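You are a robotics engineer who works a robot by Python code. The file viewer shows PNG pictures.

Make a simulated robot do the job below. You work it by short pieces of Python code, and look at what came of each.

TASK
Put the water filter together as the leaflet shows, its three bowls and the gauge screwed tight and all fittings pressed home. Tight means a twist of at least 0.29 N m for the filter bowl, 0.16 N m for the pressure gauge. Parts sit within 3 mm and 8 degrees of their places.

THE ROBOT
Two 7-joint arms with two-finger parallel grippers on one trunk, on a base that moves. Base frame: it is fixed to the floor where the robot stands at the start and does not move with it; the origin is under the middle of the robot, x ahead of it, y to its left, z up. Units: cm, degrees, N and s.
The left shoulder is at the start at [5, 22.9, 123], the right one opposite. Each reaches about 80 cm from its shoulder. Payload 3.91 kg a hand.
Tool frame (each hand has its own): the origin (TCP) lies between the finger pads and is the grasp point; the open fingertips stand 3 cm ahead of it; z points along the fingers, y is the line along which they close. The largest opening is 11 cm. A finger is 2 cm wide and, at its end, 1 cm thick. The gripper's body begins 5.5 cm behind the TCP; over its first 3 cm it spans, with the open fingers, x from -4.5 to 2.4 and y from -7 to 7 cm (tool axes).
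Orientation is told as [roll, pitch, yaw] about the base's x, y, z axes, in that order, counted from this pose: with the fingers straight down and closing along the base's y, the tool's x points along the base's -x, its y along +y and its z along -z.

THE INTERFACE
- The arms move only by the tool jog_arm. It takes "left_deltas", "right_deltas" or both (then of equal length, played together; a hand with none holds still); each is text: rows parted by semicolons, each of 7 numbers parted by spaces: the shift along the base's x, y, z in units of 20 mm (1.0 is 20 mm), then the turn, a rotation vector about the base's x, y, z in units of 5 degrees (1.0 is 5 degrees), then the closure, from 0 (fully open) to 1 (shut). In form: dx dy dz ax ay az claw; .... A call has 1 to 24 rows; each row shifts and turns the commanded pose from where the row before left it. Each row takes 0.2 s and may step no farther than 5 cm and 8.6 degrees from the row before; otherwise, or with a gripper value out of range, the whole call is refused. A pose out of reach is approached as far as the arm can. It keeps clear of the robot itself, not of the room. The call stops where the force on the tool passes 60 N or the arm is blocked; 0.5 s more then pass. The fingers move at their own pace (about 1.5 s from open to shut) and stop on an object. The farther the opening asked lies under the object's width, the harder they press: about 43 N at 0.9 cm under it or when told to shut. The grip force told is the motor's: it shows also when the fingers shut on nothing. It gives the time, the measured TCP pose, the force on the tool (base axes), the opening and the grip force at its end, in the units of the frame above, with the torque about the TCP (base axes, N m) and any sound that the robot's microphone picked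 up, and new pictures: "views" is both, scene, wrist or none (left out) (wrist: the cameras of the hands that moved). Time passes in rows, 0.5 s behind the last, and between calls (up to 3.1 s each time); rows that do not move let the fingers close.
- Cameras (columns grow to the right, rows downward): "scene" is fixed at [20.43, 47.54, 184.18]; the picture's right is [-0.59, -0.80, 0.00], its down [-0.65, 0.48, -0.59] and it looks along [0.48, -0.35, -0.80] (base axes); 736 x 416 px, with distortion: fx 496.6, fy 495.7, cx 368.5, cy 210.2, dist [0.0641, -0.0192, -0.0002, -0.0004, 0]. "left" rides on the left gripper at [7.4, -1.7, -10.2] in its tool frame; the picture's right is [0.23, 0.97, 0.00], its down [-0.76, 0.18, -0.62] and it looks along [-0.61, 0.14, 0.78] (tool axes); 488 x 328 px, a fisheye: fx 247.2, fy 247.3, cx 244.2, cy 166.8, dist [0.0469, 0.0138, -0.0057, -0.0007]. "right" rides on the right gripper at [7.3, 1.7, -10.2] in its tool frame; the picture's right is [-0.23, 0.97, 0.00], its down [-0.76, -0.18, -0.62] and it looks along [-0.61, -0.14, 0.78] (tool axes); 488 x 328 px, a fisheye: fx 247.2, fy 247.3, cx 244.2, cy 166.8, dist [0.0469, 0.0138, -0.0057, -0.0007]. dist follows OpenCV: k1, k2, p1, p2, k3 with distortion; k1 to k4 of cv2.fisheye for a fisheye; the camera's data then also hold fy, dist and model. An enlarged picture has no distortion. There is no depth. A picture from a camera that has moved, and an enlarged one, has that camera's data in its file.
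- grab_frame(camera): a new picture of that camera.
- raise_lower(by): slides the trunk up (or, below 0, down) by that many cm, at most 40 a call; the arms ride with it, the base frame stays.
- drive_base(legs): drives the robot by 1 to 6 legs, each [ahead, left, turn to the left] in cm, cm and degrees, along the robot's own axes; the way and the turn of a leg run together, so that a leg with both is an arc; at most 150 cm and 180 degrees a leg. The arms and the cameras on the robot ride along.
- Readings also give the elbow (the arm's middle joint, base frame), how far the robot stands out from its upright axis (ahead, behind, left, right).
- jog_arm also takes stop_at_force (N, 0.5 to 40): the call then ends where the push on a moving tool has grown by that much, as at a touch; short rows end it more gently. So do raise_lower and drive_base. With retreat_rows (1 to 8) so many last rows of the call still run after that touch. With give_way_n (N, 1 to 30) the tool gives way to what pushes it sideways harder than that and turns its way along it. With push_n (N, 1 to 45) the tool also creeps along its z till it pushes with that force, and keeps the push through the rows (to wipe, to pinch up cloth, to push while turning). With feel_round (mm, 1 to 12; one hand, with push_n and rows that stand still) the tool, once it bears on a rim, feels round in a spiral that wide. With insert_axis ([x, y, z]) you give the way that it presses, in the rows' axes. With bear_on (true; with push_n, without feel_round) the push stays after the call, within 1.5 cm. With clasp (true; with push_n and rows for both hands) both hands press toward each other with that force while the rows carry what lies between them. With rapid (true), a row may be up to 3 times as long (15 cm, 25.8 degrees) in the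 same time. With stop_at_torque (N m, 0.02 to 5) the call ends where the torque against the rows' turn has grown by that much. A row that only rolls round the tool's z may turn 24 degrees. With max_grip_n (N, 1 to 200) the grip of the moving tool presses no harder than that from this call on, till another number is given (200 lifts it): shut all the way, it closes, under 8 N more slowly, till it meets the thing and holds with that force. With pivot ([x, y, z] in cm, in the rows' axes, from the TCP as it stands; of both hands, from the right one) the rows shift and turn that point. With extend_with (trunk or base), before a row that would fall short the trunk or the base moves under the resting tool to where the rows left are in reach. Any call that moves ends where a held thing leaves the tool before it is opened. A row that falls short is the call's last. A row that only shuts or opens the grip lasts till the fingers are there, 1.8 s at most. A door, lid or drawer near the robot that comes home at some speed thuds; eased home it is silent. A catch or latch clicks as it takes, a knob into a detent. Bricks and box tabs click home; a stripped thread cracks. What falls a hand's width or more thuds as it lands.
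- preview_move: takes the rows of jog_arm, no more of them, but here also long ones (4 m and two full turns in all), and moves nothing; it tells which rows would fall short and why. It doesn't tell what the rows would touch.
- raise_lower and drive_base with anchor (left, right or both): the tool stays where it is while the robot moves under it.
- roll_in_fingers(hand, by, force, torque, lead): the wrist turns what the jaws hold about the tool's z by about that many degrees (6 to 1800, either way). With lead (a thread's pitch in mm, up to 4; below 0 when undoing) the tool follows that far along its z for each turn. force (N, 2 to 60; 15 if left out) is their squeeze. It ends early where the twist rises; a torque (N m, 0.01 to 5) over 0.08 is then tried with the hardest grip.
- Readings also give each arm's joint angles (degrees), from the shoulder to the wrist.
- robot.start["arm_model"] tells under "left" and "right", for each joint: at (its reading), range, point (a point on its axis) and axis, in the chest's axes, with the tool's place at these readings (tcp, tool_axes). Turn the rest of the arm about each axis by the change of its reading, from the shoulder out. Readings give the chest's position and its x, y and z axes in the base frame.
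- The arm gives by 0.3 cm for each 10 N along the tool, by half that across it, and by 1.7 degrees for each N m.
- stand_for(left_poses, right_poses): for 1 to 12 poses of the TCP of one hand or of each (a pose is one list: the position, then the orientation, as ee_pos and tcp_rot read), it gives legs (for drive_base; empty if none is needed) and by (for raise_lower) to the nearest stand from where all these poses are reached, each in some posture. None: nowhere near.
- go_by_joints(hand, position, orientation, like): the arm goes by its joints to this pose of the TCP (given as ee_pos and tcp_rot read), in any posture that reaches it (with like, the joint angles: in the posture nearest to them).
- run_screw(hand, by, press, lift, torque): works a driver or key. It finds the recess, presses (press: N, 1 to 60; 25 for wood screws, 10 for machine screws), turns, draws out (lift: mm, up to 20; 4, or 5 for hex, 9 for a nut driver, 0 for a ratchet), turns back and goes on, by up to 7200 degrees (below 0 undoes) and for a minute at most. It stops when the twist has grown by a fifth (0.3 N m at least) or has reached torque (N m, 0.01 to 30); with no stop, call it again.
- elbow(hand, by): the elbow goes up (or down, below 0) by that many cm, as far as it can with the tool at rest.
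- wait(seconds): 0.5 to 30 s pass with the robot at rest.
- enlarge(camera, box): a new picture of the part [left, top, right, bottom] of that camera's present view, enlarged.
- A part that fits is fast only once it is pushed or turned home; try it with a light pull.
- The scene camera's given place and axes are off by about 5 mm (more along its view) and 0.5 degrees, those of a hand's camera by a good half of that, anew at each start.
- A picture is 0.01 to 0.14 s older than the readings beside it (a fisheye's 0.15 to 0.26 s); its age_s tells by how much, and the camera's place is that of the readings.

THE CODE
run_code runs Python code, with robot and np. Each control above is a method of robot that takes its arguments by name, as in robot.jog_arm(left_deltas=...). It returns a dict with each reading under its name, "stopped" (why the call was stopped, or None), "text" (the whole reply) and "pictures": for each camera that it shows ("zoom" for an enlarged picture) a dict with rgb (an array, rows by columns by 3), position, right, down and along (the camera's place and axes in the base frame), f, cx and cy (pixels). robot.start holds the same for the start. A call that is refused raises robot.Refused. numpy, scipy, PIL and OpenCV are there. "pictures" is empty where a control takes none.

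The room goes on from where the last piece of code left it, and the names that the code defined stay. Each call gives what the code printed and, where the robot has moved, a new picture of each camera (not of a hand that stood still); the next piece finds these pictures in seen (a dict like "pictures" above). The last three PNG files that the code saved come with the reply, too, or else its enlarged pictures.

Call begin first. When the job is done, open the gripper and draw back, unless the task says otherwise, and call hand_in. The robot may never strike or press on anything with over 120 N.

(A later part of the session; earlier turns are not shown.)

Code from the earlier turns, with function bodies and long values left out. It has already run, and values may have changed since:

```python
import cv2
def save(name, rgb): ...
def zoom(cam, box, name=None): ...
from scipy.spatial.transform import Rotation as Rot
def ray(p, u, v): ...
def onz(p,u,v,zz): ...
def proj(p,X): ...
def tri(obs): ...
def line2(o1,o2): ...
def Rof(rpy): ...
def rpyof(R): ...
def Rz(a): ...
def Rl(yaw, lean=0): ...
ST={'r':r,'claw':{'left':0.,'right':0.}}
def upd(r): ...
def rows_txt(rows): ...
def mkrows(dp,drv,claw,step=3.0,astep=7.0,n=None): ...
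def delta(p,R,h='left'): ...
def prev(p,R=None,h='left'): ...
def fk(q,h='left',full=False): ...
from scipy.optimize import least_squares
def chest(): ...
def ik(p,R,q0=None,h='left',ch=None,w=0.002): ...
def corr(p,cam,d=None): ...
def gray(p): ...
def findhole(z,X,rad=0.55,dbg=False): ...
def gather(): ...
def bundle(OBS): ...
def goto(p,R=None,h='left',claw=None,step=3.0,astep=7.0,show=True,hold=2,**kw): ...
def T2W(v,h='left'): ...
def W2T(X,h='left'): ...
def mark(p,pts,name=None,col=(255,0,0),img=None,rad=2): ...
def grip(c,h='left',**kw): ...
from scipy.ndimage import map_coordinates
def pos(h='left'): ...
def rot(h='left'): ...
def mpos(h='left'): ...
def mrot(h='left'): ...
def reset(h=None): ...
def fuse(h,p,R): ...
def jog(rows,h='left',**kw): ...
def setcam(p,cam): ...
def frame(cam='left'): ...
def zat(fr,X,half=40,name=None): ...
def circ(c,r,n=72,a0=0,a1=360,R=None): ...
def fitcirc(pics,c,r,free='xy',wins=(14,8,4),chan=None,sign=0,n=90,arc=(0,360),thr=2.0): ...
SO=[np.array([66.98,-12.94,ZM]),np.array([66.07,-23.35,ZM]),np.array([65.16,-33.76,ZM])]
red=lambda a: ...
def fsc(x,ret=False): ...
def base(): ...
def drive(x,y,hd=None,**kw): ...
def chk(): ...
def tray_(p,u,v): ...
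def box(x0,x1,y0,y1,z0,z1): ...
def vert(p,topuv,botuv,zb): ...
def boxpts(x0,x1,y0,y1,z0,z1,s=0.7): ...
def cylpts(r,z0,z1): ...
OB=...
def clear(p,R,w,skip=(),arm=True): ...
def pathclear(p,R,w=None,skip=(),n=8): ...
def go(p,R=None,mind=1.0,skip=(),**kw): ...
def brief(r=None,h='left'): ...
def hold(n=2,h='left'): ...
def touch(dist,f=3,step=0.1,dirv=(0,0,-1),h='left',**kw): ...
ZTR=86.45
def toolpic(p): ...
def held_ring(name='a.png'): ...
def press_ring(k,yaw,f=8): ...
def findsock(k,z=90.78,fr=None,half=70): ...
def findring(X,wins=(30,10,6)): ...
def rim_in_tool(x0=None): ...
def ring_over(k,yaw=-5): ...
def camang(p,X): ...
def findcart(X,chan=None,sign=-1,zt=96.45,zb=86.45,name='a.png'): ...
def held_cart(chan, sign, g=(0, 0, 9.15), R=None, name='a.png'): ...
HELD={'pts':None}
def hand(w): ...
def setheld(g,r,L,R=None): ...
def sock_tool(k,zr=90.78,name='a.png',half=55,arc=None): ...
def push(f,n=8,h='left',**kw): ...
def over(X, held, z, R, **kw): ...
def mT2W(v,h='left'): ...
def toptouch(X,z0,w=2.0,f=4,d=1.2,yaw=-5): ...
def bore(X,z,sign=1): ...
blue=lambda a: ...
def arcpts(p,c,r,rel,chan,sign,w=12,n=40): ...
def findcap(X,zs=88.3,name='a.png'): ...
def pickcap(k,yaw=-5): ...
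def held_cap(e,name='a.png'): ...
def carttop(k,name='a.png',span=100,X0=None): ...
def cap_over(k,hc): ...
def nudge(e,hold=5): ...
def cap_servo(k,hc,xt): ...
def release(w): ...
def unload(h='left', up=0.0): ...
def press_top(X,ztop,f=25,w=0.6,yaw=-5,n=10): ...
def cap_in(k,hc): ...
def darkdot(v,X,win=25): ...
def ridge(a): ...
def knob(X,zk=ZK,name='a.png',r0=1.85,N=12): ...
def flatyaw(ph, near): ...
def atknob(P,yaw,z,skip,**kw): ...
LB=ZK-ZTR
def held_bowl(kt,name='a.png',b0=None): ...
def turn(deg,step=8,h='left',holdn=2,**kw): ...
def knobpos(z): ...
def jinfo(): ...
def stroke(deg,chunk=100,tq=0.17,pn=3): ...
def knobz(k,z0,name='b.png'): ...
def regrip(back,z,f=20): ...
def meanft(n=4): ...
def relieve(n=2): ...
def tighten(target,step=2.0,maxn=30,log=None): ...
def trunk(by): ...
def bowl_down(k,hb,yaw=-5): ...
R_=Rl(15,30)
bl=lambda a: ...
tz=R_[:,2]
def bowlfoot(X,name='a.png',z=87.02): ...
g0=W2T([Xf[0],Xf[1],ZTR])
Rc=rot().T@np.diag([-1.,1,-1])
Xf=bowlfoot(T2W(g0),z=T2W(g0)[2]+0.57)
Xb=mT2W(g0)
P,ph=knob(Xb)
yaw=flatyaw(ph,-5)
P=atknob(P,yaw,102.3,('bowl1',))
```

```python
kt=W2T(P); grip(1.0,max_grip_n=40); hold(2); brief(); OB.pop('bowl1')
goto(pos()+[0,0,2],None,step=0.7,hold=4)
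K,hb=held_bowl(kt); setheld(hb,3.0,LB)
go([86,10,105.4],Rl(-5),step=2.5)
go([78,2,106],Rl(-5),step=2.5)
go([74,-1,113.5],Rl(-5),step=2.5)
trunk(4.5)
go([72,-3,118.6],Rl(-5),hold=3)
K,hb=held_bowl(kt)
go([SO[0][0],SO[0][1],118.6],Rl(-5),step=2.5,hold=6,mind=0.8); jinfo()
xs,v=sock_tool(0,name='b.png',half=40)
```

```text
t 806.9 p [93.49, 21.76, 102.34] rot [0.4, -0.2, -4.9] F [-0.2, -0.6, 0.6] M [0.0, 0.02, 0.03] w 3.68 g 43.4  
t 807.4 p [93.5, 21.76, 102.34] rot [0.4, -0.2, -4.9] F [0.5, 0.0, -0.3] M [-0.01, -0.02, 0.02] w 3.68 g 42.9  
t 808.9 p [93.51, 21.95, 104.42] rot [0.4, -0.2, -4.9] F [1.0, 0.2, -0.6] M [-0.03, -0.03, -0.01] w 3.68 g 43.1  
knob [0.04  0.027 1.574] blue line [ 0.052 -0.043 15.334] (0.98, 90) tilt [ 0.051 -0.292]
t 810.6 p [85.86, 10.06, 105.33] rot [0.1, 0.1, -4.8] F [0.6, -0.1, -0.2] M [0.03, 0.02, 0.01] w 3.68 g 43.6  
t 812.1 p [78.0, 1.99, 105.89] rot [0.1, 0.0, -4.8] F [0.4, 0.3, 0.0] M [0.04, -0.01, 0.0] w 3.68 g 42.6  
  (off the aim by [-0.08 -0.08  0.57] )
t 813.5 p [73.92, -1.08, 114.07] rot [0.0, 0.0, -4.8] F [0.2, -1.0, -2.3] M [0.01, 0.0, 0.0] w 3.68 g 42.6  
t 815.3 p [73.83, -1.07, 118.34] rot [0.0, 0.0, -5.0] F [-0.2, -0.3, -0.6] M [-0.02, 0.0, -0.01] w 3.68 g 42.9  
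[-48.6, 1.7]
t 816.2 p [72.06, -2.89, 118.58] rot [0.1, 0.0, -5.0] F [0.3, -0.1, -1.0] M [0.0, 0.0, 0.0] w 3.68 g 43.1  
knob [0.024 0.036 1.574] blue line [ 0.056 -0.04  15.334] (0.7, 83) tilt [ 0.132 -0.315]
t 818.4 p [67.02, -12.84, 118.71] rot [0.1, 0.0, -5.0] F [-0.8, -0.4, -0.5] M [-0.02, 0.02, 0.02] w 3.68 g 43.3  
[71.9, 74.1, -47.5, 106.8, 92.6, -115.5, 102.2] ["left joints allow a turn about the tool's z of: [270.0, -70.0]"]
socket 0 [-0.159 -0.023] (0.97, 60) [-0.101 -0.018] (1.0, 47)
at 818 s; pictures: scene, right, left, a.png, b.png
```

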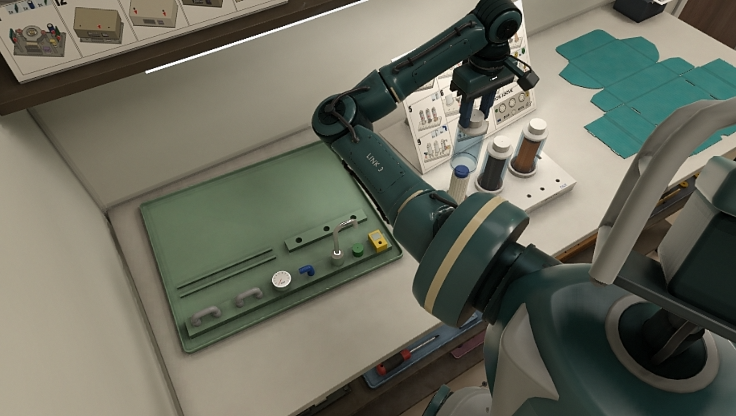

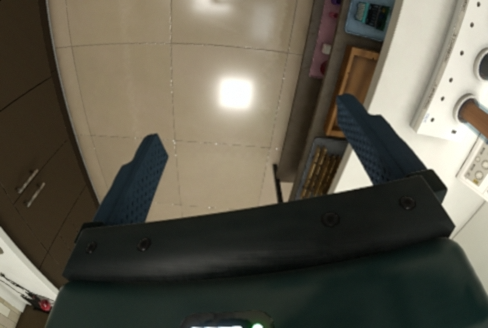

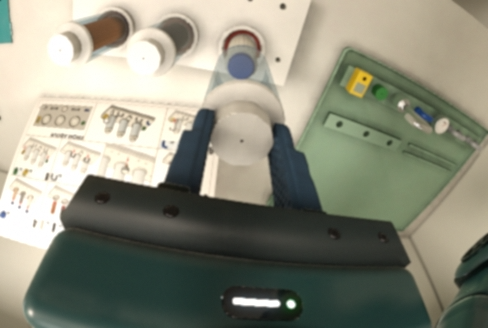

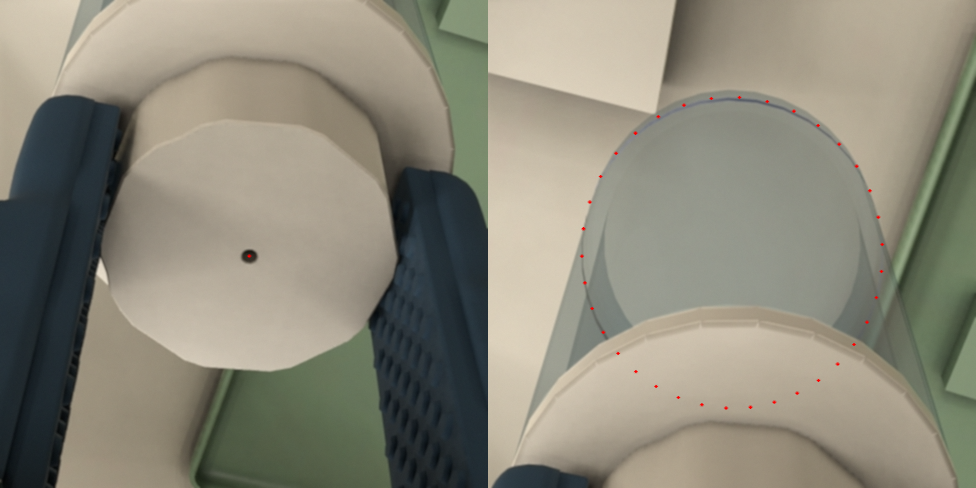

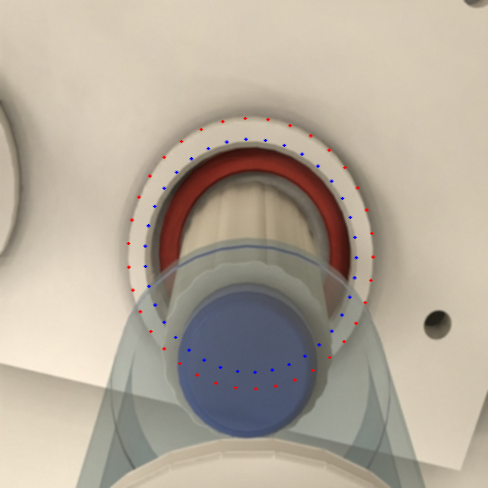

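```python
bowl_down(0,hb)
print(relieve(3))
KX=SO[0][:2].copy()
ok=stroke(200); print(ok)
P=knobz(0,105.0); jinfo()
```

```text
t 819.3 p [66.96, -12.88, 117.98] rot [0.0, -0.1, -5.0] F [-0.6, -0.5, 0.0] M [0.01, 0.0, 0.02] w 3.68 g 43.3  
t 822.1 p [66.98, -13.12, 112.85] rot [0.0, 0.0, -5.0] F [-1.2, 0.1, -1.1] M [0.02, -0.04, 0.0] w 3.68 g 43.2  
t 825.4 p [66.72, -12.96, 107.41] rot [0.1, 0.0, -5.0] F [0.3, 0.4, -1.1] M [-0.02, -0.01, 0.02] w 3.68 g 42.9  
socket 0 [0.059 0.133] (0.98, 45) [0.06  0.136] (0.89, 57)
err [ 0.232  0.157 -0.712]
socket 0 [-0.057  0.098] (0.98, 45) [-0.056  0.105] (0.96, 54)
err [-0.062  0.049 -0.703]
t 828.9 p [67.02, -12.91, 106.64] rot [0.1, 0.1, -4.9] F [-0.9, -1.1, -0.3] M [0.02, 0.11, -0.05] w 3.68 g 42.7 STOP: stopped in row 8 (left hand): the force on the tool changed by as much as was asked; the commanded pose now lies on the row's line, as far along as th 
bottom z 90.73631275629134
(array([-0.967,  4.133, -0.7  ]), array([-0.043,  0.073, -0.017]))
t 836.6 p [66.95, -12.87, 106.59] rot [0.0, -0.1, -104.8] F [-3.1, -2.4, 1.7] M [0.09, -0.01, 0.03] w 3.68 g 43.3  
t 839.6 p [66.87, -12.88, 106.47] rot [0.1, -0.2, 155.4] F [-2.5, -2.1, 3.9] M [0.06, 0.06, 0.04] w 3.68 g 42.8  
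True
knob (scene) [ 67.038 -12.895 105.017] (np.float64(374.03472653294074), np.float64(213.8394623002917))
[53.6, 78.4, -51.0, 110.6, 84.8, -95.3, -99.5] ["left joints allow a turn about the tool's z of: [70.0, -270.0]"]
at 840 s; pictures: scene, left, a.png, b.png
```

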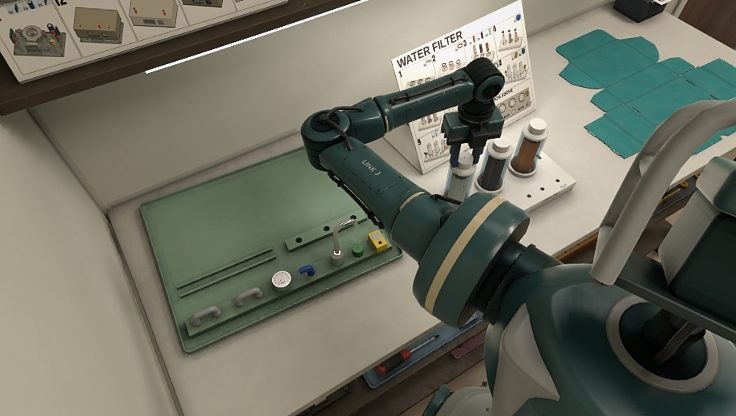

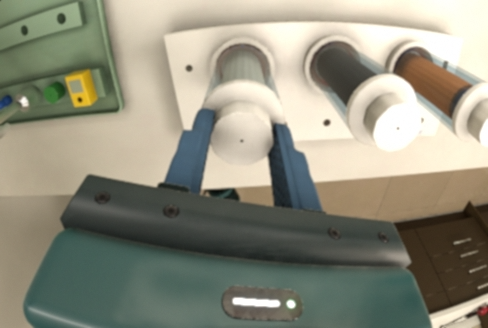

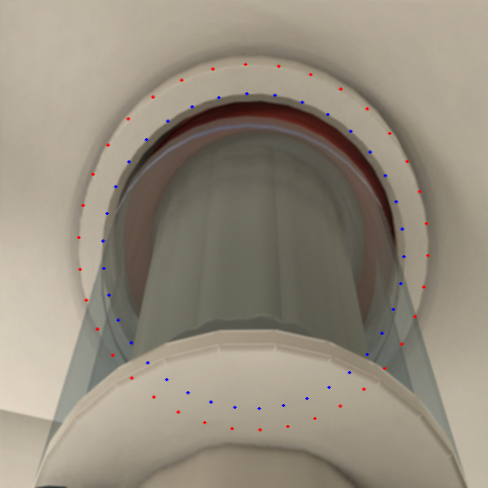

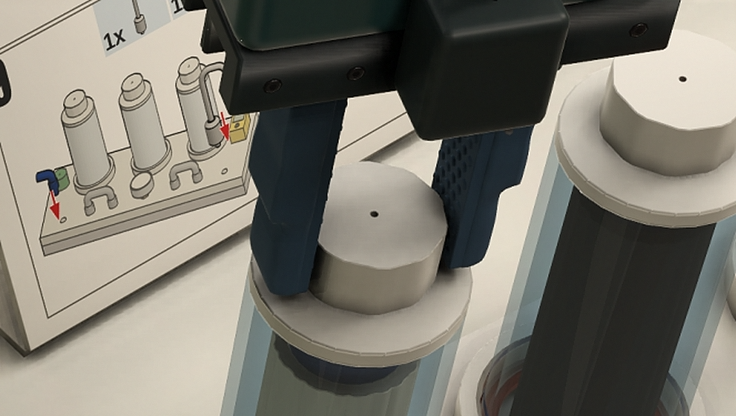

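```python
KX=np.array([66.96,-12.92])
regrip(255,106.5); relieve(); jinfo()
ok=stroke(300); P=knobz(0,104.8)
if ok:
    regrip(300,106.3); relieve()
    ok=stroke(300); P=knobz(0,104.6)
if ok:
    regrip(300,106.1); relieve()
    ok=stroke(300,chunk=60); P=knobz(0,104.4)
print(ok)
```

```text
t 841.3 p [67.03, -12.77, 106.47] rot [0.1, -0.2, 155.4] F [-1.0, -0.3, 1.2] M [0.03, 0.03, 0.0] w 4.99 g 0.0  
t 844.8 p [66.88, -12.82, 106.84] rot [0.0, 0.0, 50.2] F [-0.5, 0.2, 0.3] M [-0.02, -0.04, 0.0] w 4.99 g 0.0  
t 847.1 p [66.97, -12.78, 106.56] rot [0.0, -0.1, 50.2] F [-1.9, 2.9, 0.6] M [-0.04, 0.0, 0.05] w 3.67 g 20.5  
[46.9, 77.1, -43.6, 110.6, 83.0, -96.8, 155.2] ["left joints allow a turn about the tool's z of: [320.0, -10.0]"]
t 853.7 p [66.95, -12.92, 106.41] rot [-0.1, -0.3, -50.0] F [0.6, -3.6, 1.9] M [0.1, 0.02, 0.07] w 3.64 g 20.8  
t 856.8 p [66.72, -12.86, 106.38] rot [-0.1, -0.2, -149.9] F [-0.7, -3.2, 1.3] M [0.04, -0.03, 0.05] w 3.64 g 20.8  
t 859.8 p [67.07, -12.8, 106.36] rot [-0.1, -0.2, 110.2] F [-1.0, 1.3, 2.7] M [-0.03, 0.0, 0.05] w 3.64 g 20.8  
knob (scene) [ 67.021 -12.873 104.853] (np.float64(372.90568534833255), np.float64(210.35459444934088))
t 861.5 p [67.07, -12.8, 106.36] rot [-0.1, -0.1, 110.3] F [0.0, 0.0, 0.4] M [0.02, 0.01, 0.01] w 5.0 g 0.1  
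t 865.6 p [67.0, -12.87, 106.33] rot [-0.1, -0.2, 50.2] F [-0.1, 0.1, 0.0] M [-0.02, -0.01, 0.0] w 5.0 g 0.0  
t 868.1 p [66.91, -12.89, 106.22] rot [0.1, 0.1, 50.1] F [-2.2, 2.4, 0.3] M [-0.02, 0.13, 0.02] w 3.52 g 20.8  
t 874.6 p [66.92, -12.92, 106.23] rot [0.1, 0.2, -49.7] F [3.4, 2.6, 4.7] M [0.0, 0.03, 0.02] w 3.52 g 20.6  
t 877.6 p [66.99, -12.82, 106.17] rot [0.1, 0.4, -149.3] F [4.7, 2.2, 1.3] M [0.03, -0.12, 0.05] w 3.5 g 20.2  
t 880.6 p [67.0, -12.93, 106.04] rot [-0.2, 0.3, 110.5] F [4.5, 0.6, 3.8] M [0.06, 0.05, 0.07] w 3.48 g 19.6  
knob (scene) [ 67.016 -12.877 104.637] (np.float64(371.8583501818966), np.float64(208.09216607348907))
t 882.3 p [66.81, -12.9, 106.0] rot [-0.2, 0.3, 110.4] F [1.0, 0.9, 0.3] M [-0.01, 0.03, 0.03] w 5.01 g 0.0  
t 886.3 p [67.06, -13.07, 106.26] rot [0.1, 0.1, 50.4] F [-0.2, 0.8, -0.3] M [-0.01, 0.03, 0.03] w 5.01 g 0.0  
t 888.7 p [66.93, -12.91, 106.24] rot [0.0, 0.0, 50.0] F [0.0, 0.4, -1.5] M [0.0, 0.02, 0.02] w 3.71 g 21.3  
t 892.0 p [66.92, -12.87, 106.2] rot [0.1, 0.0, -10.0] F [1.7, 1.5, 2.5] M [-0.05, 0.02, 0.06] w 3.71 g 21.1  
t 894.0 p [66.9, -12.8, 106.09] rot [0.0, 0.1, -69.6] F [2.7, 2.1, 3.1] M [0.0, 0.04, 0.05] w 3.71 g 20.2  
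t 896.0 p [66.95, -12.81, 106.04] rot [0.0, 0.1, -129.9] F [1.7, 1.1, 2.5] M [0.01, 0.08, 0.06] w 3.71 g 20.6  
t 898.0 p [66.91, -12.89, 106.08] rot [-0.1, 0.2, 170.4] F [2.8, 0.2, 2.5] M [-0.02, 0.06, 0.05] w 3.71 g 21.1  
t 899.7 p [66.9, -12.92, 106.06] rot [0.0, 0.2, 136.1] F [-0.9, 0.1, 0.8] M [-0.01, -0.01, -0.2] w 3.71 g 21.0 STOP: stopped in row 6 (left hand): the torque grew by the amount asked; the commanded pose is now the measured one 
knob (scene) [ 67.013 -12.879 104.444] (np.float64(370.8238433971448), np.float64(213.20169999793225))
False
at 900 s; pictures: scene, left, b.png
```

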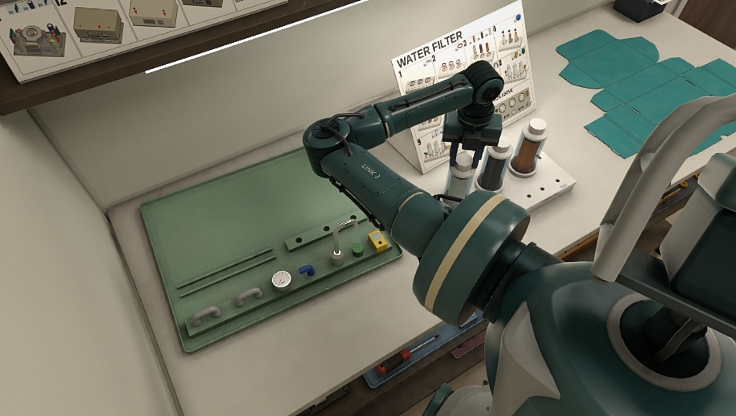

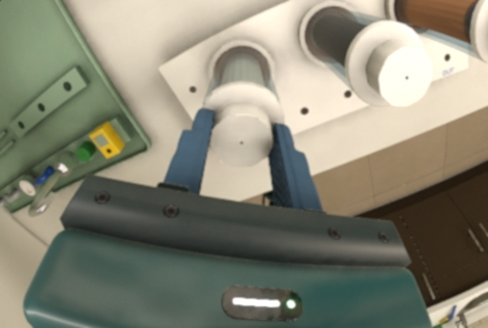

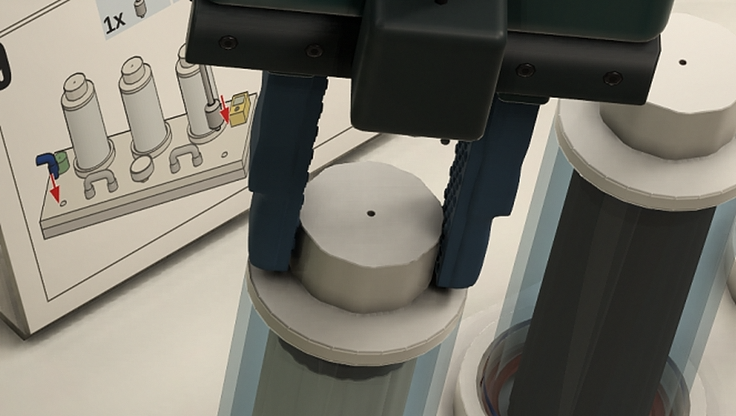

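```python
regrip(180,106.0,f=45)
print(relieve(3))
tighten(0.33,step=2,maxn=14)
tighten(0.40,step=1.2,maxn=8)
grip(0.55); hold(2); reset()
def retest(maxn=5,target=0.40):
    grip(1.0,max_grip_n=45); hold(2); print(relieve(2)); ok=tighten(target,step=1.0,maxn=maxn); grip(0.55); hold(2); reset(); return ok
print('retest'); retest()
```

```text
t 900.4 p [66.91, -12.91, 106.06] rot [0.0, 0.1, 136.8] F [-0.3, 0.1, -0.4] M [-0.03, -0.02, -0.03] w 4.92 g 0.1  
t 903.2 p [66.96, -12.96, 106.0] rot [-0.1, -0.1, -43.1] F [-1.6, -0.2, 0.2] M [-0.01, 0.02, -0.01] w 4.92 g 0.1  
t 905.1 p [66.97, -13.06, 105.99] rot [-0.2, -0.1, -43.4] F [-1.3, -2.1, -0.2] M [-0.21, 0.19, 0.01] w 3.7 g 43.2  
(array([-0.   ,  0.867, -0.233]), array([-0.203,  0.163, -0.023]))
0 yaw -44.8 Mz 0.13 F [1.3 3.8 0. ] w 3.7
1 yaw -46.5 Mz 0.14 F [ 2.6  0.9 -0.2] w 3.7
2 yaw -48.9 Mz 0.147 F [ 2.  -1.3 -0.4] w 3.7
3 yaw -50.8 Mz 0.213 F [ 1.9 -1.5 -0.3] w 3.7
4 yaw -52.7 Mz 0.213 F [ 2.7 -0.3 -0.3] w 3.7
5 yaw -54.8 Mz 0.22 F [ 3.6 -3.6 -0.2] w 3.7
6 yaw -56.7 Mz 0.28 F [ 2.5 -1.2  0.2] w 3.7
7 yaw -58.6 Mz 0.317 F [ 2.3 -1.7  0.2] w 3.7
8 yaw -60.7 Mz 0.333 F [ 2.7 -0.6  0.1] w 3.7
0 yaw -61.6 Mz 0.353 F [ 2.4 -2.4  0.4] w 3.7
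1 yaw -62.8 Mz 0.397 F [ 1.9 -2.5  0.9] w 3.7
2 yaw -63.9 Mz 0.397 F [ 3.7 -4.  -0.2] w 3.7
3 yaw -65.3 Mz 0.413 F [ 2.7 -0.6  0.1] w 3.7
t 929.5 p [66.98, -12.85, 105.84] rot [-0.1, 0.0, -66.0] F [-1.0, -0.4, 1.2] M [0.01, -0.01, -0.03] w 4.98 g 0.1  
retest
t 931.0 p [67.0, -13.0, 105.97] rot [-0.1, 0.0, -65.9] F [3.2, 0.9, -0.6] M [-0.03, 0.04, -0.01] w 3.68 g 43.3  
(array([-1.967,  2.233, -0.033]), array([-0.017, -0.013,  0.043]))
0 yaw -66.3 Mz 0.353 F [-0.3  0.   0.5] w 3.68
1 yaw -67.1 Mz 0.45 F [-1.7 -2.4  0.1] w 3.68
t 938.7 p [67.03, -12.96, 105.97] rot [0.0, 0.0, -68.0] F [0.2, 0.0, -0.3] M [0.0, -0.01, 0.02] w 4.96 g 0.1
at 939 s; pictures: scene, left
```

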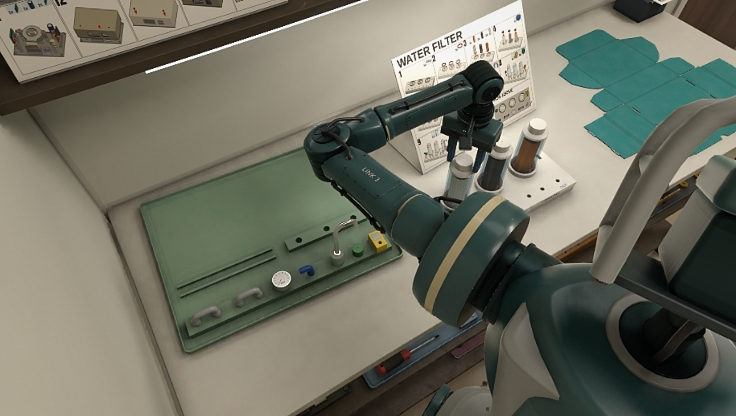

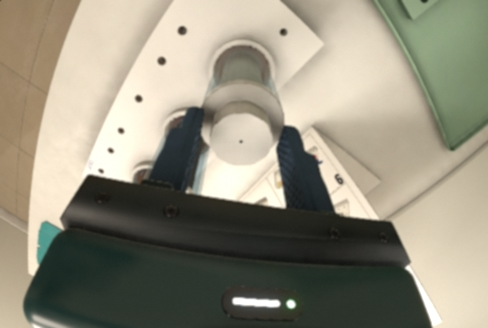

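```python
HELD['pts']=None; OB['c0']=(SO[0][0],SO[0][1],3.0,104.5)
for k,yaw,X in[(1,-63,(66.07,-23.35)),(2,-73.5,(65.14,-33.8))]:
    goto(pos()+[0,0,3.2],None,hold=1,show=False)
    go([X[0],X[1],109.2],Rl(yaw),hold=2)
    go([X[0],X[1],106.0],Rl(yaw),hold=3,step=0.8,skip=('c%d'%k,),stop_at_force=4)
    retest(4)
goto(pos()+[0,0,4],None,hold=1)
```

```text
t 941.6 p [66.03, -23.44, 109.08] rot [0.0, 0.3, -63.0] F [0.5, 0.8, -0.3] M [-0.03, 0.03, -0.02] w 4.96 g 0.1  
t 943.6 p [66.01, -23.38, 105.85] rot [0.0, 0.3, -63.0] F [0.6, 0.7, 0.7] M [-0.01, 0.01, -0.02] w 4.96 g 0.1  
t 944.6 p [66.09, -23.32, 105.85] rot [0.1, 0.2, -63.0] F [1.3, 1.1, 0.3] M [0.05, -0.07, 0.05] w 3.47 g 42.6  
(array([-1.167,  0.867, -3.   ]), array([-0.02 , -0.08 ,  0.067]))
0 yaw -63.4 Mz 0.317 F [-1.2  1.2 -3.7] w 3.47
1 yaw -64.5 Mz 0.413 F [ 1.2 -1.2 -2.8] w 3.47
t 953.7 p [65.9, -23.26, 106.01] rot [0.1, 0.3, -65.0] F [0.2, -0.7, -0.9] M [0.0, 0.02, -0.01] w 4.94 g 0.0  
t 956.5 p [65.18, -33.65, 109.32] rot [0.1, -0.3, -73.7] F [0.7, 0.1, 0.0] M [-0.03, 0.02, 0.02] w 4.94 g 0.0  
t 958.5 p [65.12, -33.92, 106.05] rot [0.1, -0.4, -73.5] F [-0.2, 0.1, -0.2] M [0.0, 0.0, 0.01] w 4.94 g 0.0  
t 959.5 p [65.15, -33.91, 106.06] rot [0.1, -0.4, -73.5] F [1.5, 0.1, 0.0] M [0.0, 0.01, 0.01] w 3.45 g 42.9  
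(array([1.033, 0.3  , 0.367]), array([ 0.01 , -0.053,  0.02 ]))
0 yaw -74.0 Mz 0.323 F [-1.   1.1 -0.2] w 3.45
1 yaw -75.0 Mz 0.41 F [-1.5 -2.   0.3] w 3.45
t 964.9 p [65.1, -33.73, 105.94] rot [0.1, -0.3, -75.5] F [0.2, 0.0, -0.9] M [0.02, -0.04, 0.01] w 4.98 g 0.1  
t 966.2 p [65.28, -33.84, 109.9] rot [0.2, -0.5, -75.5] F [0.3, 0.6, -0.5] M [-0.02, 0.0, -0.03] w 4.98 g 0.0
at 966 s; pictures: scene, left
```

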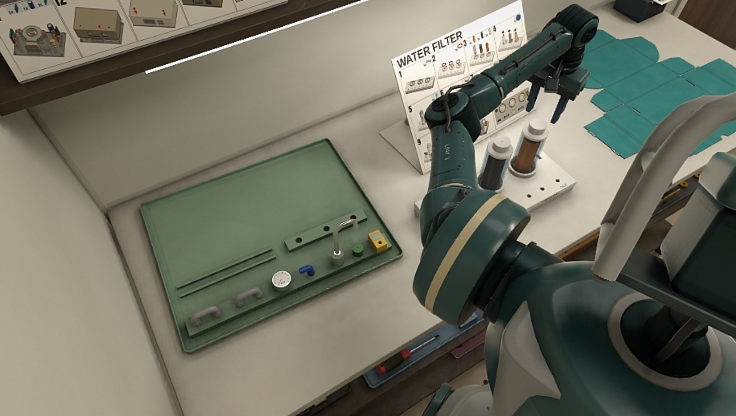

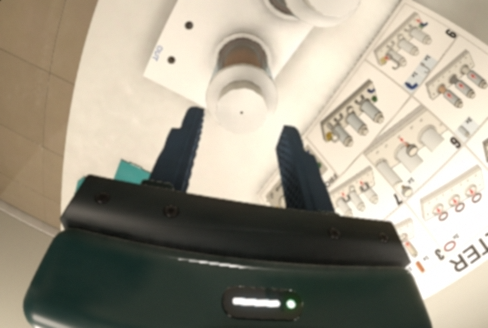

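```python
go([58,-20,112],Rl(-30)); go([60,-5,113],Rl(-30))
reset('right'); print(pos('right'))
print(prev([0,-20,116],None,'right'))
goto([0,-20,116],None,'right'); print(ST['r']['right_elbow'])
trunk(-4.0)
r=drive(14,5,-50); print(ST['r']['stands out']); jinfo()
for n,p,R_ in [('gauge',[72,32,92.6],Rl(-60,22)),('U2',[73.5,39.5,92.6],Rl(-9,22)),('U1',[75,48,92.6],Rl(-9,22)),('g',[57.5,-22.6,94],Rl(-5,22)),('g+',[57.5,-22.6,94],Rl(55,22)),('g-',[57.5,-22.6,94],Rl(-65,22)),('h56',[57,-30.5,94],Rl(-5,22)),('green',[68,-6,94],Rl(-95,22))]:
    q,e,pts=ik(p,R_); print(n,q.round(),pts[3].round(),clear(p,R_,5,skip=('gauge',)))
```

```text
t 968.2 p [58.33, -19.92, 112.08] rot [-0.3, 0.4, -30.1] F [-0.1, -0.7, 0.2] M [0.01, 0.03, -0.02] w 4.98 g 0.1  
t 970.0 p [59.89, -5.24, 112.88] rot [-0.4, 0.3, -30.1] F [-0.2, 0.2, 0.0] M [0.01, -0.01, 0.04] w 4.98 g 0.0  
[ 17.31 -26.61 118.67]
every row is in reach
t 971.9 p [0.25, -20.24, 115.93] rot [0.1, -0.2, -75.8] F [-0.3, 0.1, 0.9] M [-0.02, 0.01, 0.0] w 11.01 g 0.1  
[-28.0, -12.9, 128.69]
t 973.6 p [60.07, -5.28, 108.97] rot [-0.3, 0.4, -30.0] F [0.8, 0.1, -0.6] M [0.03, 0.02, 0.0] w 4.98 g 0.1  
[-44.9, 5.4]
t 976.1 p [60.12, 4.78, 108.96] rot [-0.3, 0.4, -4.2] F [0.0, -0.5, 0.1] M [0.01, -0.01, -0.03] w 4.98 g 0.0  
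base [13.68, 4.87, -49.7]
[35.6, 29.5, 60.2, 58.3]
[66.7, 90.5, -55.5, 132.4, 98.2, -97.8, 88.2] []
gauge [  97.  131. -115.   99.   99.  -56.  -47.] [ 41.  46. 120.] [('fing-tap', 8.7), ('motor-tap', 8.9), ('fore-leftwall', 9.5)]
U2 [  80.  131. -113.  100.   87.  -38.   11.] [ 41.  46. 125.] [('fore-leftwall', 9.4), ('body-leftwall', 12.5), ('wrist-leftwall', 13.4)]
U1 [  98.  134. -113.   81.   92.  -51.  -13.] [ 39.  46. 119.] [('body-leftwall', 3.9), ('fore-leftwall', 4.2), ('wrist-leftwall', 4.8)]
g [ 67.  31. -81.  99.  50. -97. 110.] [ 62.   6. 113.] [('fing-s1', 3.4), ('motor-c1', 3.5), ('fing-c1', 4.0)]
g+ [  69.   21.  -78.   79.   62. -110.  159.] [ 60.   1. 113.] [('fing-s1', 1.0), ('fing-c1', 1.5), ('body-c1', 1.6)]
g- [ 64.  44. -79. 107.  54. -74.  49.] [ 64.  12. 113.] [('fing-s1', 1.0), ('fing-c1', 1.5), ('body-c1', 1.6)]
h56 [ 72.  17. -84.  79.  52. -93. 106.] [ 59.  -1. 114.] [('fing-s2', 2.8), ('motor-c2', 3.3), ('fing-c2', 3.4)]
green [ 51.  77. -67. 108.  84. -57. -17.] [ 62.  30. 118.] [('fing-s0', 1.8), ('motor-c0', 1.9), ('fing-c0', 2.4)]
at 977 s; pictures: scene, right, left
```

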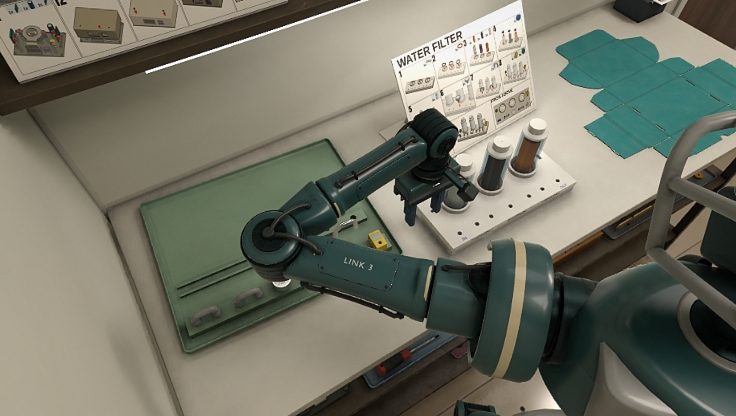

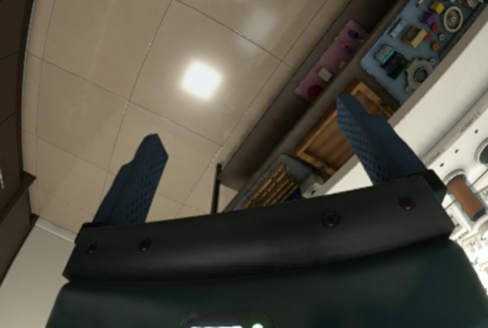

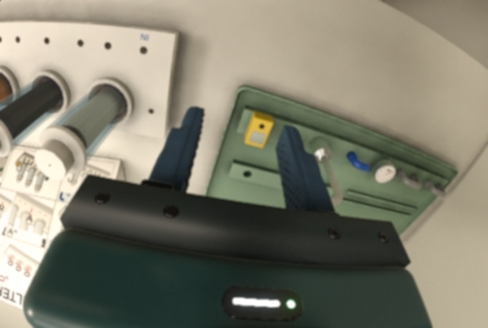

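```python
OB.update({'elbow':(72.1,25.8,1.8,90.6),'U2':(74.2,39.0,2.8,91.2),'U1':(75.5,47.5,2.8,91.2),'green':(70.0,13.4,1.4,90.2),'yellow':(69.3,8.5,2.6,90.5)})
go([62,26,106],Rl(-9,15))
go([68,32,97],Rl(-9,28),hold=6); jinfo(); print(ST['r']['left_elbow'])
fr=frame(); G1={n:zat(fr,X,42) for n,X in dict(gauge=[72.9,31.2,89.5],elbow=[72,25.5,89.5],U2=[74.2,39,89.5]).items()}
go([72,32,98],Rl(-9,0),hold=6)
fr=frame(); G2={n:zat(fr,X,42) for n,X in dict(gauge=[72.9,31.2,89.5],elbow=[72,25.5,89.5],U2=[74.2,39,89.5]).items()}
save('a.png',np.vstack([np.hstack([p['rgb'] for p in G.values()]) for G in(G1,G2)]))
```

```text
t 978.8 p [61.79, 26.15, 106.14] rot [0.0, -15.1, -9.2] F [-0.2, -0.3, 0.1] M [-0.01, 0.0, -0.01] w 4.98 g 0.0  
t 981.0 p [67.91, 31.92, 96.97] rot [0.1, -27.8, -9.0] F [0.7, 0.1, 0.4] M [0.01, 0.01, 0.03] w 4.98 g 0.2  
[78.2, 141.8, -107.6, 125.8, 65.0, -40.3, 36.1] ["left joints allow a turn about the tool's z of: [360.0, -140.0]"]
[35.89, 46.74, 126.94]
t 983.1 p [72.12, 32.24, 98.01] rot [-0.1, -0.1, -8.8] F [-0.6, -0.9, -0.2] M [0.04, -0.02, 0.0] w 4.98 g 0.0
at 983 s; pictures: scene, left, a.png
```

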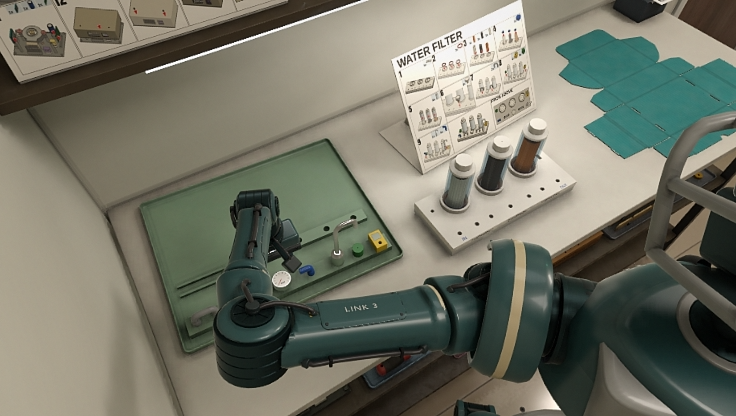

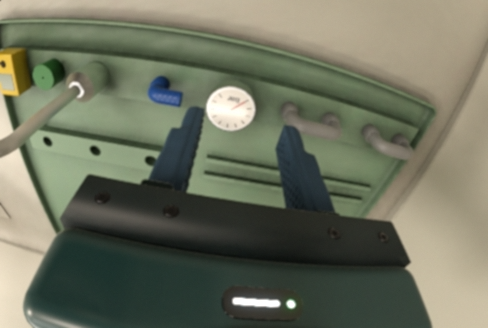

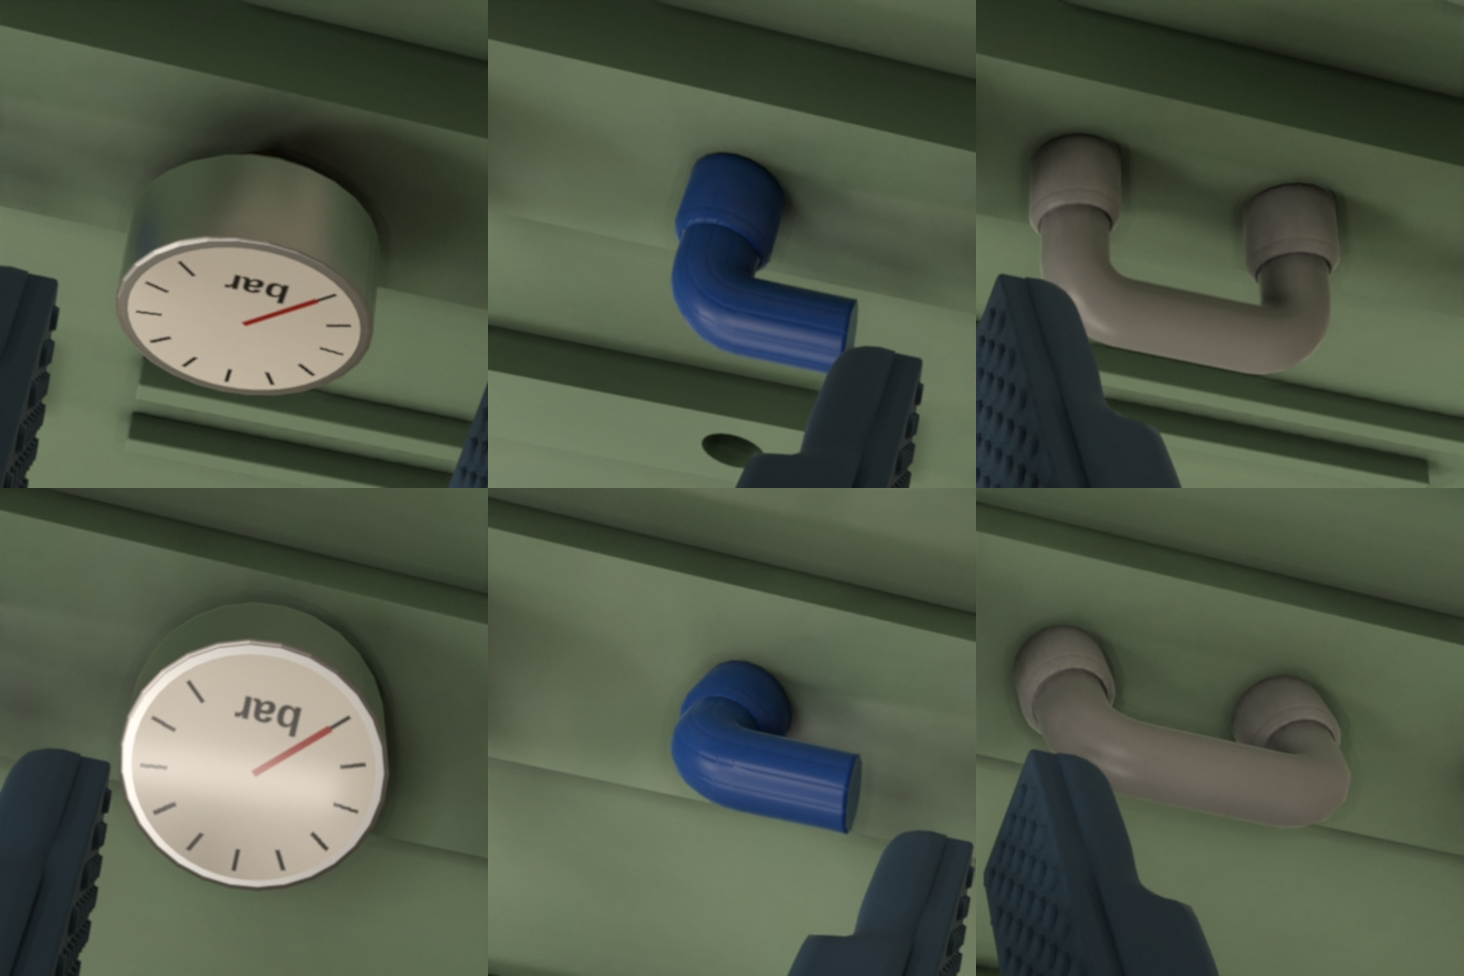

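```python
Xg,e=tri([(G1['gauge'],245,323),(G2['gauge'],254,773-488)]); print(Xg,e)
x,q=fitcirc([G1['gauge'],G2['gauge']],Xg-[0,0,0.1],2.0,'xyzr',sign=0,wins=(8,5,3),arc=(-80,80)); print('far edge',x,q)
xd,q=fitcirc([G1['gauge'],G2['gauge']],Xg,1.85,'xyzr',sign=0,wins=(6,4,3)); print('dial',xd,q)
for G in(G1,G2):
    a=camang(G['gauge'],Xg); xb_,q=fitcirc([G['gauge']],np.r_[Xg[:2],89.1],2.0,'z',sign=0,wins=(20,8,4),arc=(a-60,a+60),thr=0.7); print('lower edge',xb_,q)
def line2p(p1,uv1,p2,uv2,ang=-9):
    ex=np.array([np.cos(np.radians(ang)),np.sin(np.radians(ang)),0]); (a,d),(b,e)=ray(p1,*uv1),ray(p2,*uv2)
    t=np.linalg.solve(np.array([[d@ex,-e@ex],[d[2],-e[2]]]),[(b-a)@ex,(b-a)[2]]); return a+t[0]*d,b+t[1]*e
print('bar front top edge',line2p(G1['gauge'],(240,80),G2['gauge'],(240,572-488)))
print('bar back top edge',line2p(G1['gauge'],(60,218),G2['gauge'],(450,848-488)))
print('elbow tip',tri([(G1['elbow'],851-488,335),(G2['elbow'],853-488,794-488)]))
save('a.png',np.hstack([mark(G['gauge'],np.vstack([circ(Xg-[0,0,0.1],2.0,24),circ(np.r_[Xg[:2],xb_[2]],2.0,24)]),rad=1) for G in(G1,G2)]))
```

```text
[72.676 31.286 90.917] [0.009971459242157768, 0.009971459242155426]
far edge [72.716 31.26  90.81   1.902] (0.91, 160)
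dial [72.71  31.25  90.826  1.9  ] (0.78, 148)
lower edge [72.676 31.286 89.479  2.   ] (0.82, 89)
lower edge [72.676 31.286 89.543  2.   ] (0.77, 90)
bar front top edge (array([70.739, 30.855, 88.025]), array([70.743, 30.878, 88.025]))
bar back top edge (array([74.061, 27.87 , 88.196]), array([75.138, 34.668, 88.196]))
elbow tip (array([72.082, 27.275, 90.632]), [0.009221154172600027, 0.009221154172592626])
at 983 s; pictures: a.png
```

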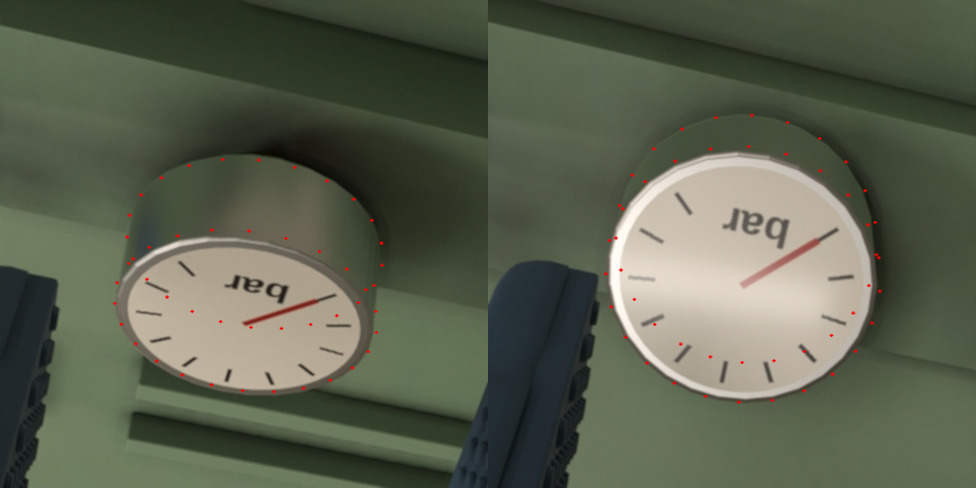

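```python
Xg=np.array([72.70,31.27,90.87]); R_=Rl(-60,22); gp=np.array([0,0,2.0])
def needle(X,name='a.png',cam='left'):
    fr=frame(cam); v=zat(fr,X,45); x,q=fitcirc([v],X,1.88,'xy',sign=0,wins=(22,10,4),thr=1.0)
    mark(v,circ(x[:3],1.88,24),name,rad=1); print('gauge',x[:3],q); return x[:3],v
T=np.r_[Xg[:2],89.95]-R_@gp
go(T-4.5*R_[:,2],R_,claw=1-4.8/11,skip=('gauge',),hold=5)
X,v=needle(Xg)
T=np.r_[X[:2],89.95]-R_@gp
go(T,R_,skip=('gauge',),hold=6,step=0.8,stop_at_force=4,mind=0.3)
X,v=needle(X); print(W2T(np.r_[X[:2],89.95]))
```

```text
t 985.8 p [71.67, 33.23, 95.79] rot [0.0, -22.2, -59.7] F [0.8, -0.7, -0.3] M [0.02, 0.01, -0.03] w 4.74 g 0.0  
gauge [72.716 31.339 90.87 ] (0.81, 75)
t 989.0 p [72.2, 32.02, 91.94] rot [-0.2, -21.9, -60.0] F [-0.1, -0.5, 0.2] M [0.01, -0.01, -0.01] w 4.74 g 0.1  
gauge [72.685 31.447 90.87 ] (0.67, 66)
[0.087 0.042 1.99 ]
at 989 s; pictures: scene, left, a.png
```

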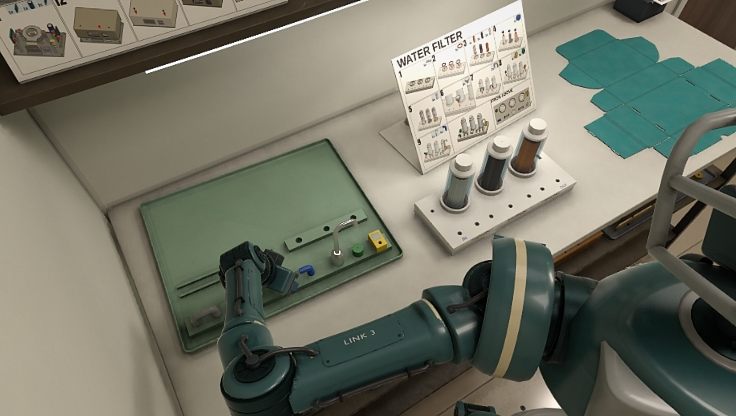

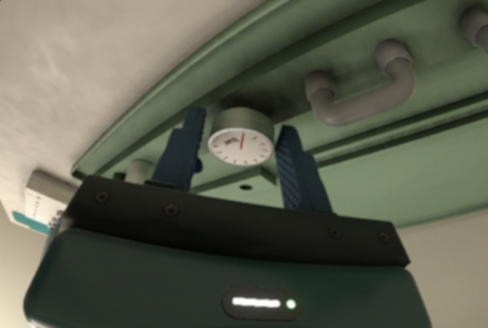

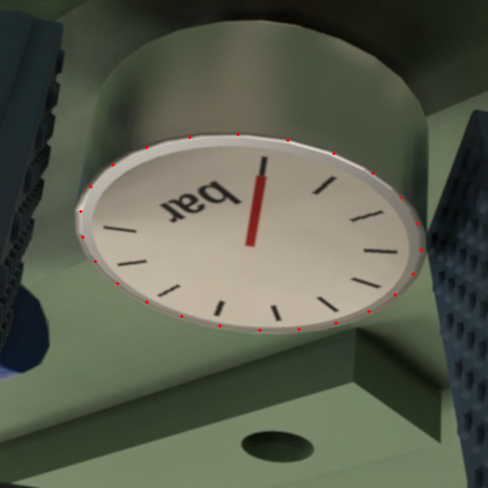

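```python
gt=W2T(X); Rg=rot().T@np.diag([-1.,1,-1]); OB.pop('gauge')
grip(1.0,max_grip_n=25); hold(2); brief()
r=goto(pos()+[0,0,1.8],None,step=0.2,hold=0,stop_at_force=6)
r=goto(pos()+[0,0,3],None,step=1,hold=4)
fr=frame(); v=zat(fr,T2W(gt+Rg[:,2]*2),45); 
fs=frame('scene'); zs=zat(fs,T2W(gt+Rg[:,2]*2),25)
save('a.png',v['rgb']); save('b.png',zs['rgb'])
```

```text
t 990.0 p [72.21, 32.02, 91.94] rot [-0.2, -21.9, -60.0] F [0.1, -0.1, 0.7] M [-0.04, -0.04, -0.05] w 3.85 g 24.6  
t 990.4 p [72.21, 32.02, 91.94] rot [-0.2, -21.9, -60.0] F [-0.1, -0.3, -0.1] M [-0.01, 0.01, 0.02] w 3.85 g 24.1  
t 992.5 p [72.43, 32.12, 93.57] rot [-0.1, -21.9, -60.0] F [-0.3, -0.9, -1.1] M [0.01, -0.02, 0.02] w 3.85 g 24.0  
t 994.0 p [72.31, 32.03, 96.85] rot [-0.2, -21.9, -60.0] F [-0.2, 0.2, -1.2] M [-0.01, -0.03, 0.03] w 3.85 g 25.1
at 994 s; pictures: scene, left, a.png, b.png
```

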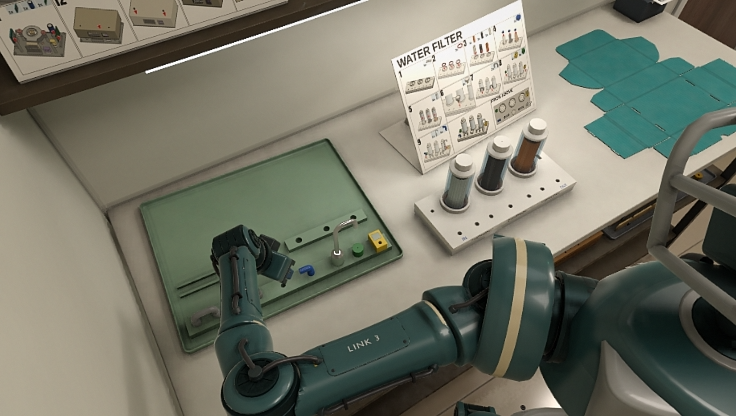

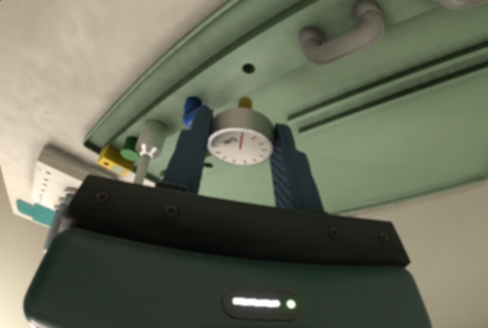

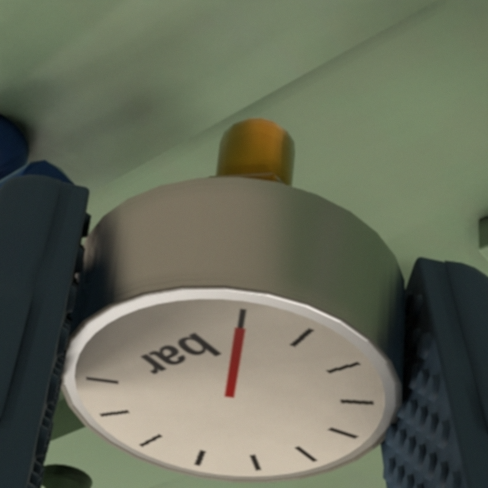

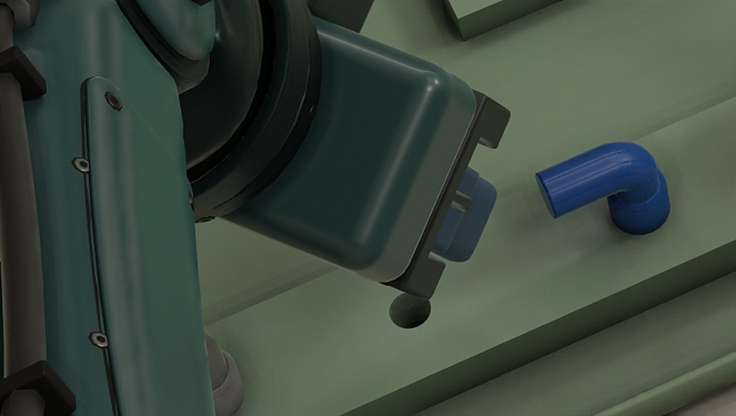

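```python
def rotpic(p,R):
    q=dict(p)
    for k in('position','right','down','along'): q[k]=R.T@p[k]
    return q
def fitmodel(pics,x0,model,free,wins=(10,5,3),thr=0.8,chan=None):
    # model(x) -> list of 3D polylines; edge-based fit of the parameters x[free]
    x=np.array(x0,float); gs=[cv2.GaussianBlur(p['rgb'].astype(float) if chan is None else chan(p['rgb'].astype(float))[...,None].repeat(3,2),(0,0),1.1) for p in pics]
    for w in wins:
        obs=[]
        for pi,(p,g) in enumerate(zip(pics,gs)):
            for li,L in enumerate(model(x,p)):
                uv=proj(p,L); tg=np.gradient(uv,axis=0); nr=np.c_[tg[:,1],-tg[:,0]]; nr/=np.linalg.norm(nr,axis=1)[:,None]+1e-9
                s=np.arange(-w-1,w+1.01,0.5); P=uv[:,None,:]+nr[:,None,:]*s[None,:,None]
                val=np.stack([map_coordinates(g[...,c],[P[...,1],P[...,0]],order=1,cval=np.nan) for c in range(3)],-1)
                gr=np.nan_to_num(np.linalg.norm(val[:,4:]-val[:,:-4],axis=-1)/2/np.sqrt(3)); ss=s[2:-2]
                k=(gr*(1-0.3*np.abs(ss)/w)).argmax(1); ok=(gr.max(1)>thr)&(k>0)&(k<len(ss)-1)
                obs.append((pi,li,ok,uv+nr*ss[k][:,None],nr))
        def f(y):
            xx=x.copy(); xx[free]=y; Ls=[model(xx,p) for p in pics]
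            return np.concatenate([np.sum((proj(pics[pi],Ls[pi][li])-e)*nr,1)[ok] for pi,li,ok,e,nr in obs]+[(y-np.array(x0,float)[free])*0.02])
        s_=least_squares(f,x[free],loss='cauchy',f_scale=1.0); x[free]=s_.x
    return x,(round(float(np.mean(np.abs(s_.fun)<1.3)),2),len(s_.fun))
def drawmodel(p,x,model,name=None,col=(255,0,0)):
    return mark(p,np.vstack([L[::3] for L in model(x,p)]),name,rad=1,col=col)
def sil(p,a,b,r,n=12):
    # the two outline edges of a cylinder from a to b
    a,b=np.array(a,float),np.array(b,float); ax=(b-a)/np.linalg.norm(b-a); c=p['position']-a; c=c-ax*(c@ax); d=np.linalg.norm(c); u=c/d; w=np.cross(ax,u)
    return [np.linspace(a,b,n)+r*(u*r/d+s*w*np.sqrt(1-(r/d)**2)) for s in(1,-1)]
def gmodel(x,p):  # frame with z down: x,y,z of the dial; tilt x,y; body height; tip depth; stem radius
    R=Rot.from_rotvec([x[3],x[4],0],degrees=True).as_matrix(); c=x[:3]; a=camang(p,c)
    L=[circ(c,1.88,60,R=R),circ(c+R[:,2]*x[5],1.9,24,a-45,a+45,R=R),circ(c+R[:,2]*x[6],x[7]-0.05,12,a-45,a+45,R=R)]
    return L+sil(p,c+R[:,2]*(x[6]-0.7),c+R[:,2]*(x[6]-0.2),x[7])
def held_gauge(x0,free=[0,1,3,4,5,6,7],name='a.png',wins=(14,7,4)):
    v=zat(frame(),T2W(Rg@(x0[:3]+[0,0,1.6])),50); tv=rotpic(toolpic(v),Rg)
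    x,q=fitmodel([tv],x0,gmodel,free,wins=wins); print('gauge in hand',x,q); drawmodel(tv,x,gmodel,name); 
    R=Rot.from_rotvec([x[3],x[4],0],degrees=True).as_matrix(); return x,Rg@(x[:3]+R[:,2]*x[6]),Rg@R
xg,tip,Rga=held_gauge(np.r_[Rg.T@gt,0,0,1.55,4.0,0.46]); print(tip)
```

```text
gauge in hand [-0.312 -0.558  0.958 -0.878  0.413  1.463  3.805  0.476] (0.97, 125)
[ 1.249 -0.     4.632]
at 994 s; pictures: a.png
```

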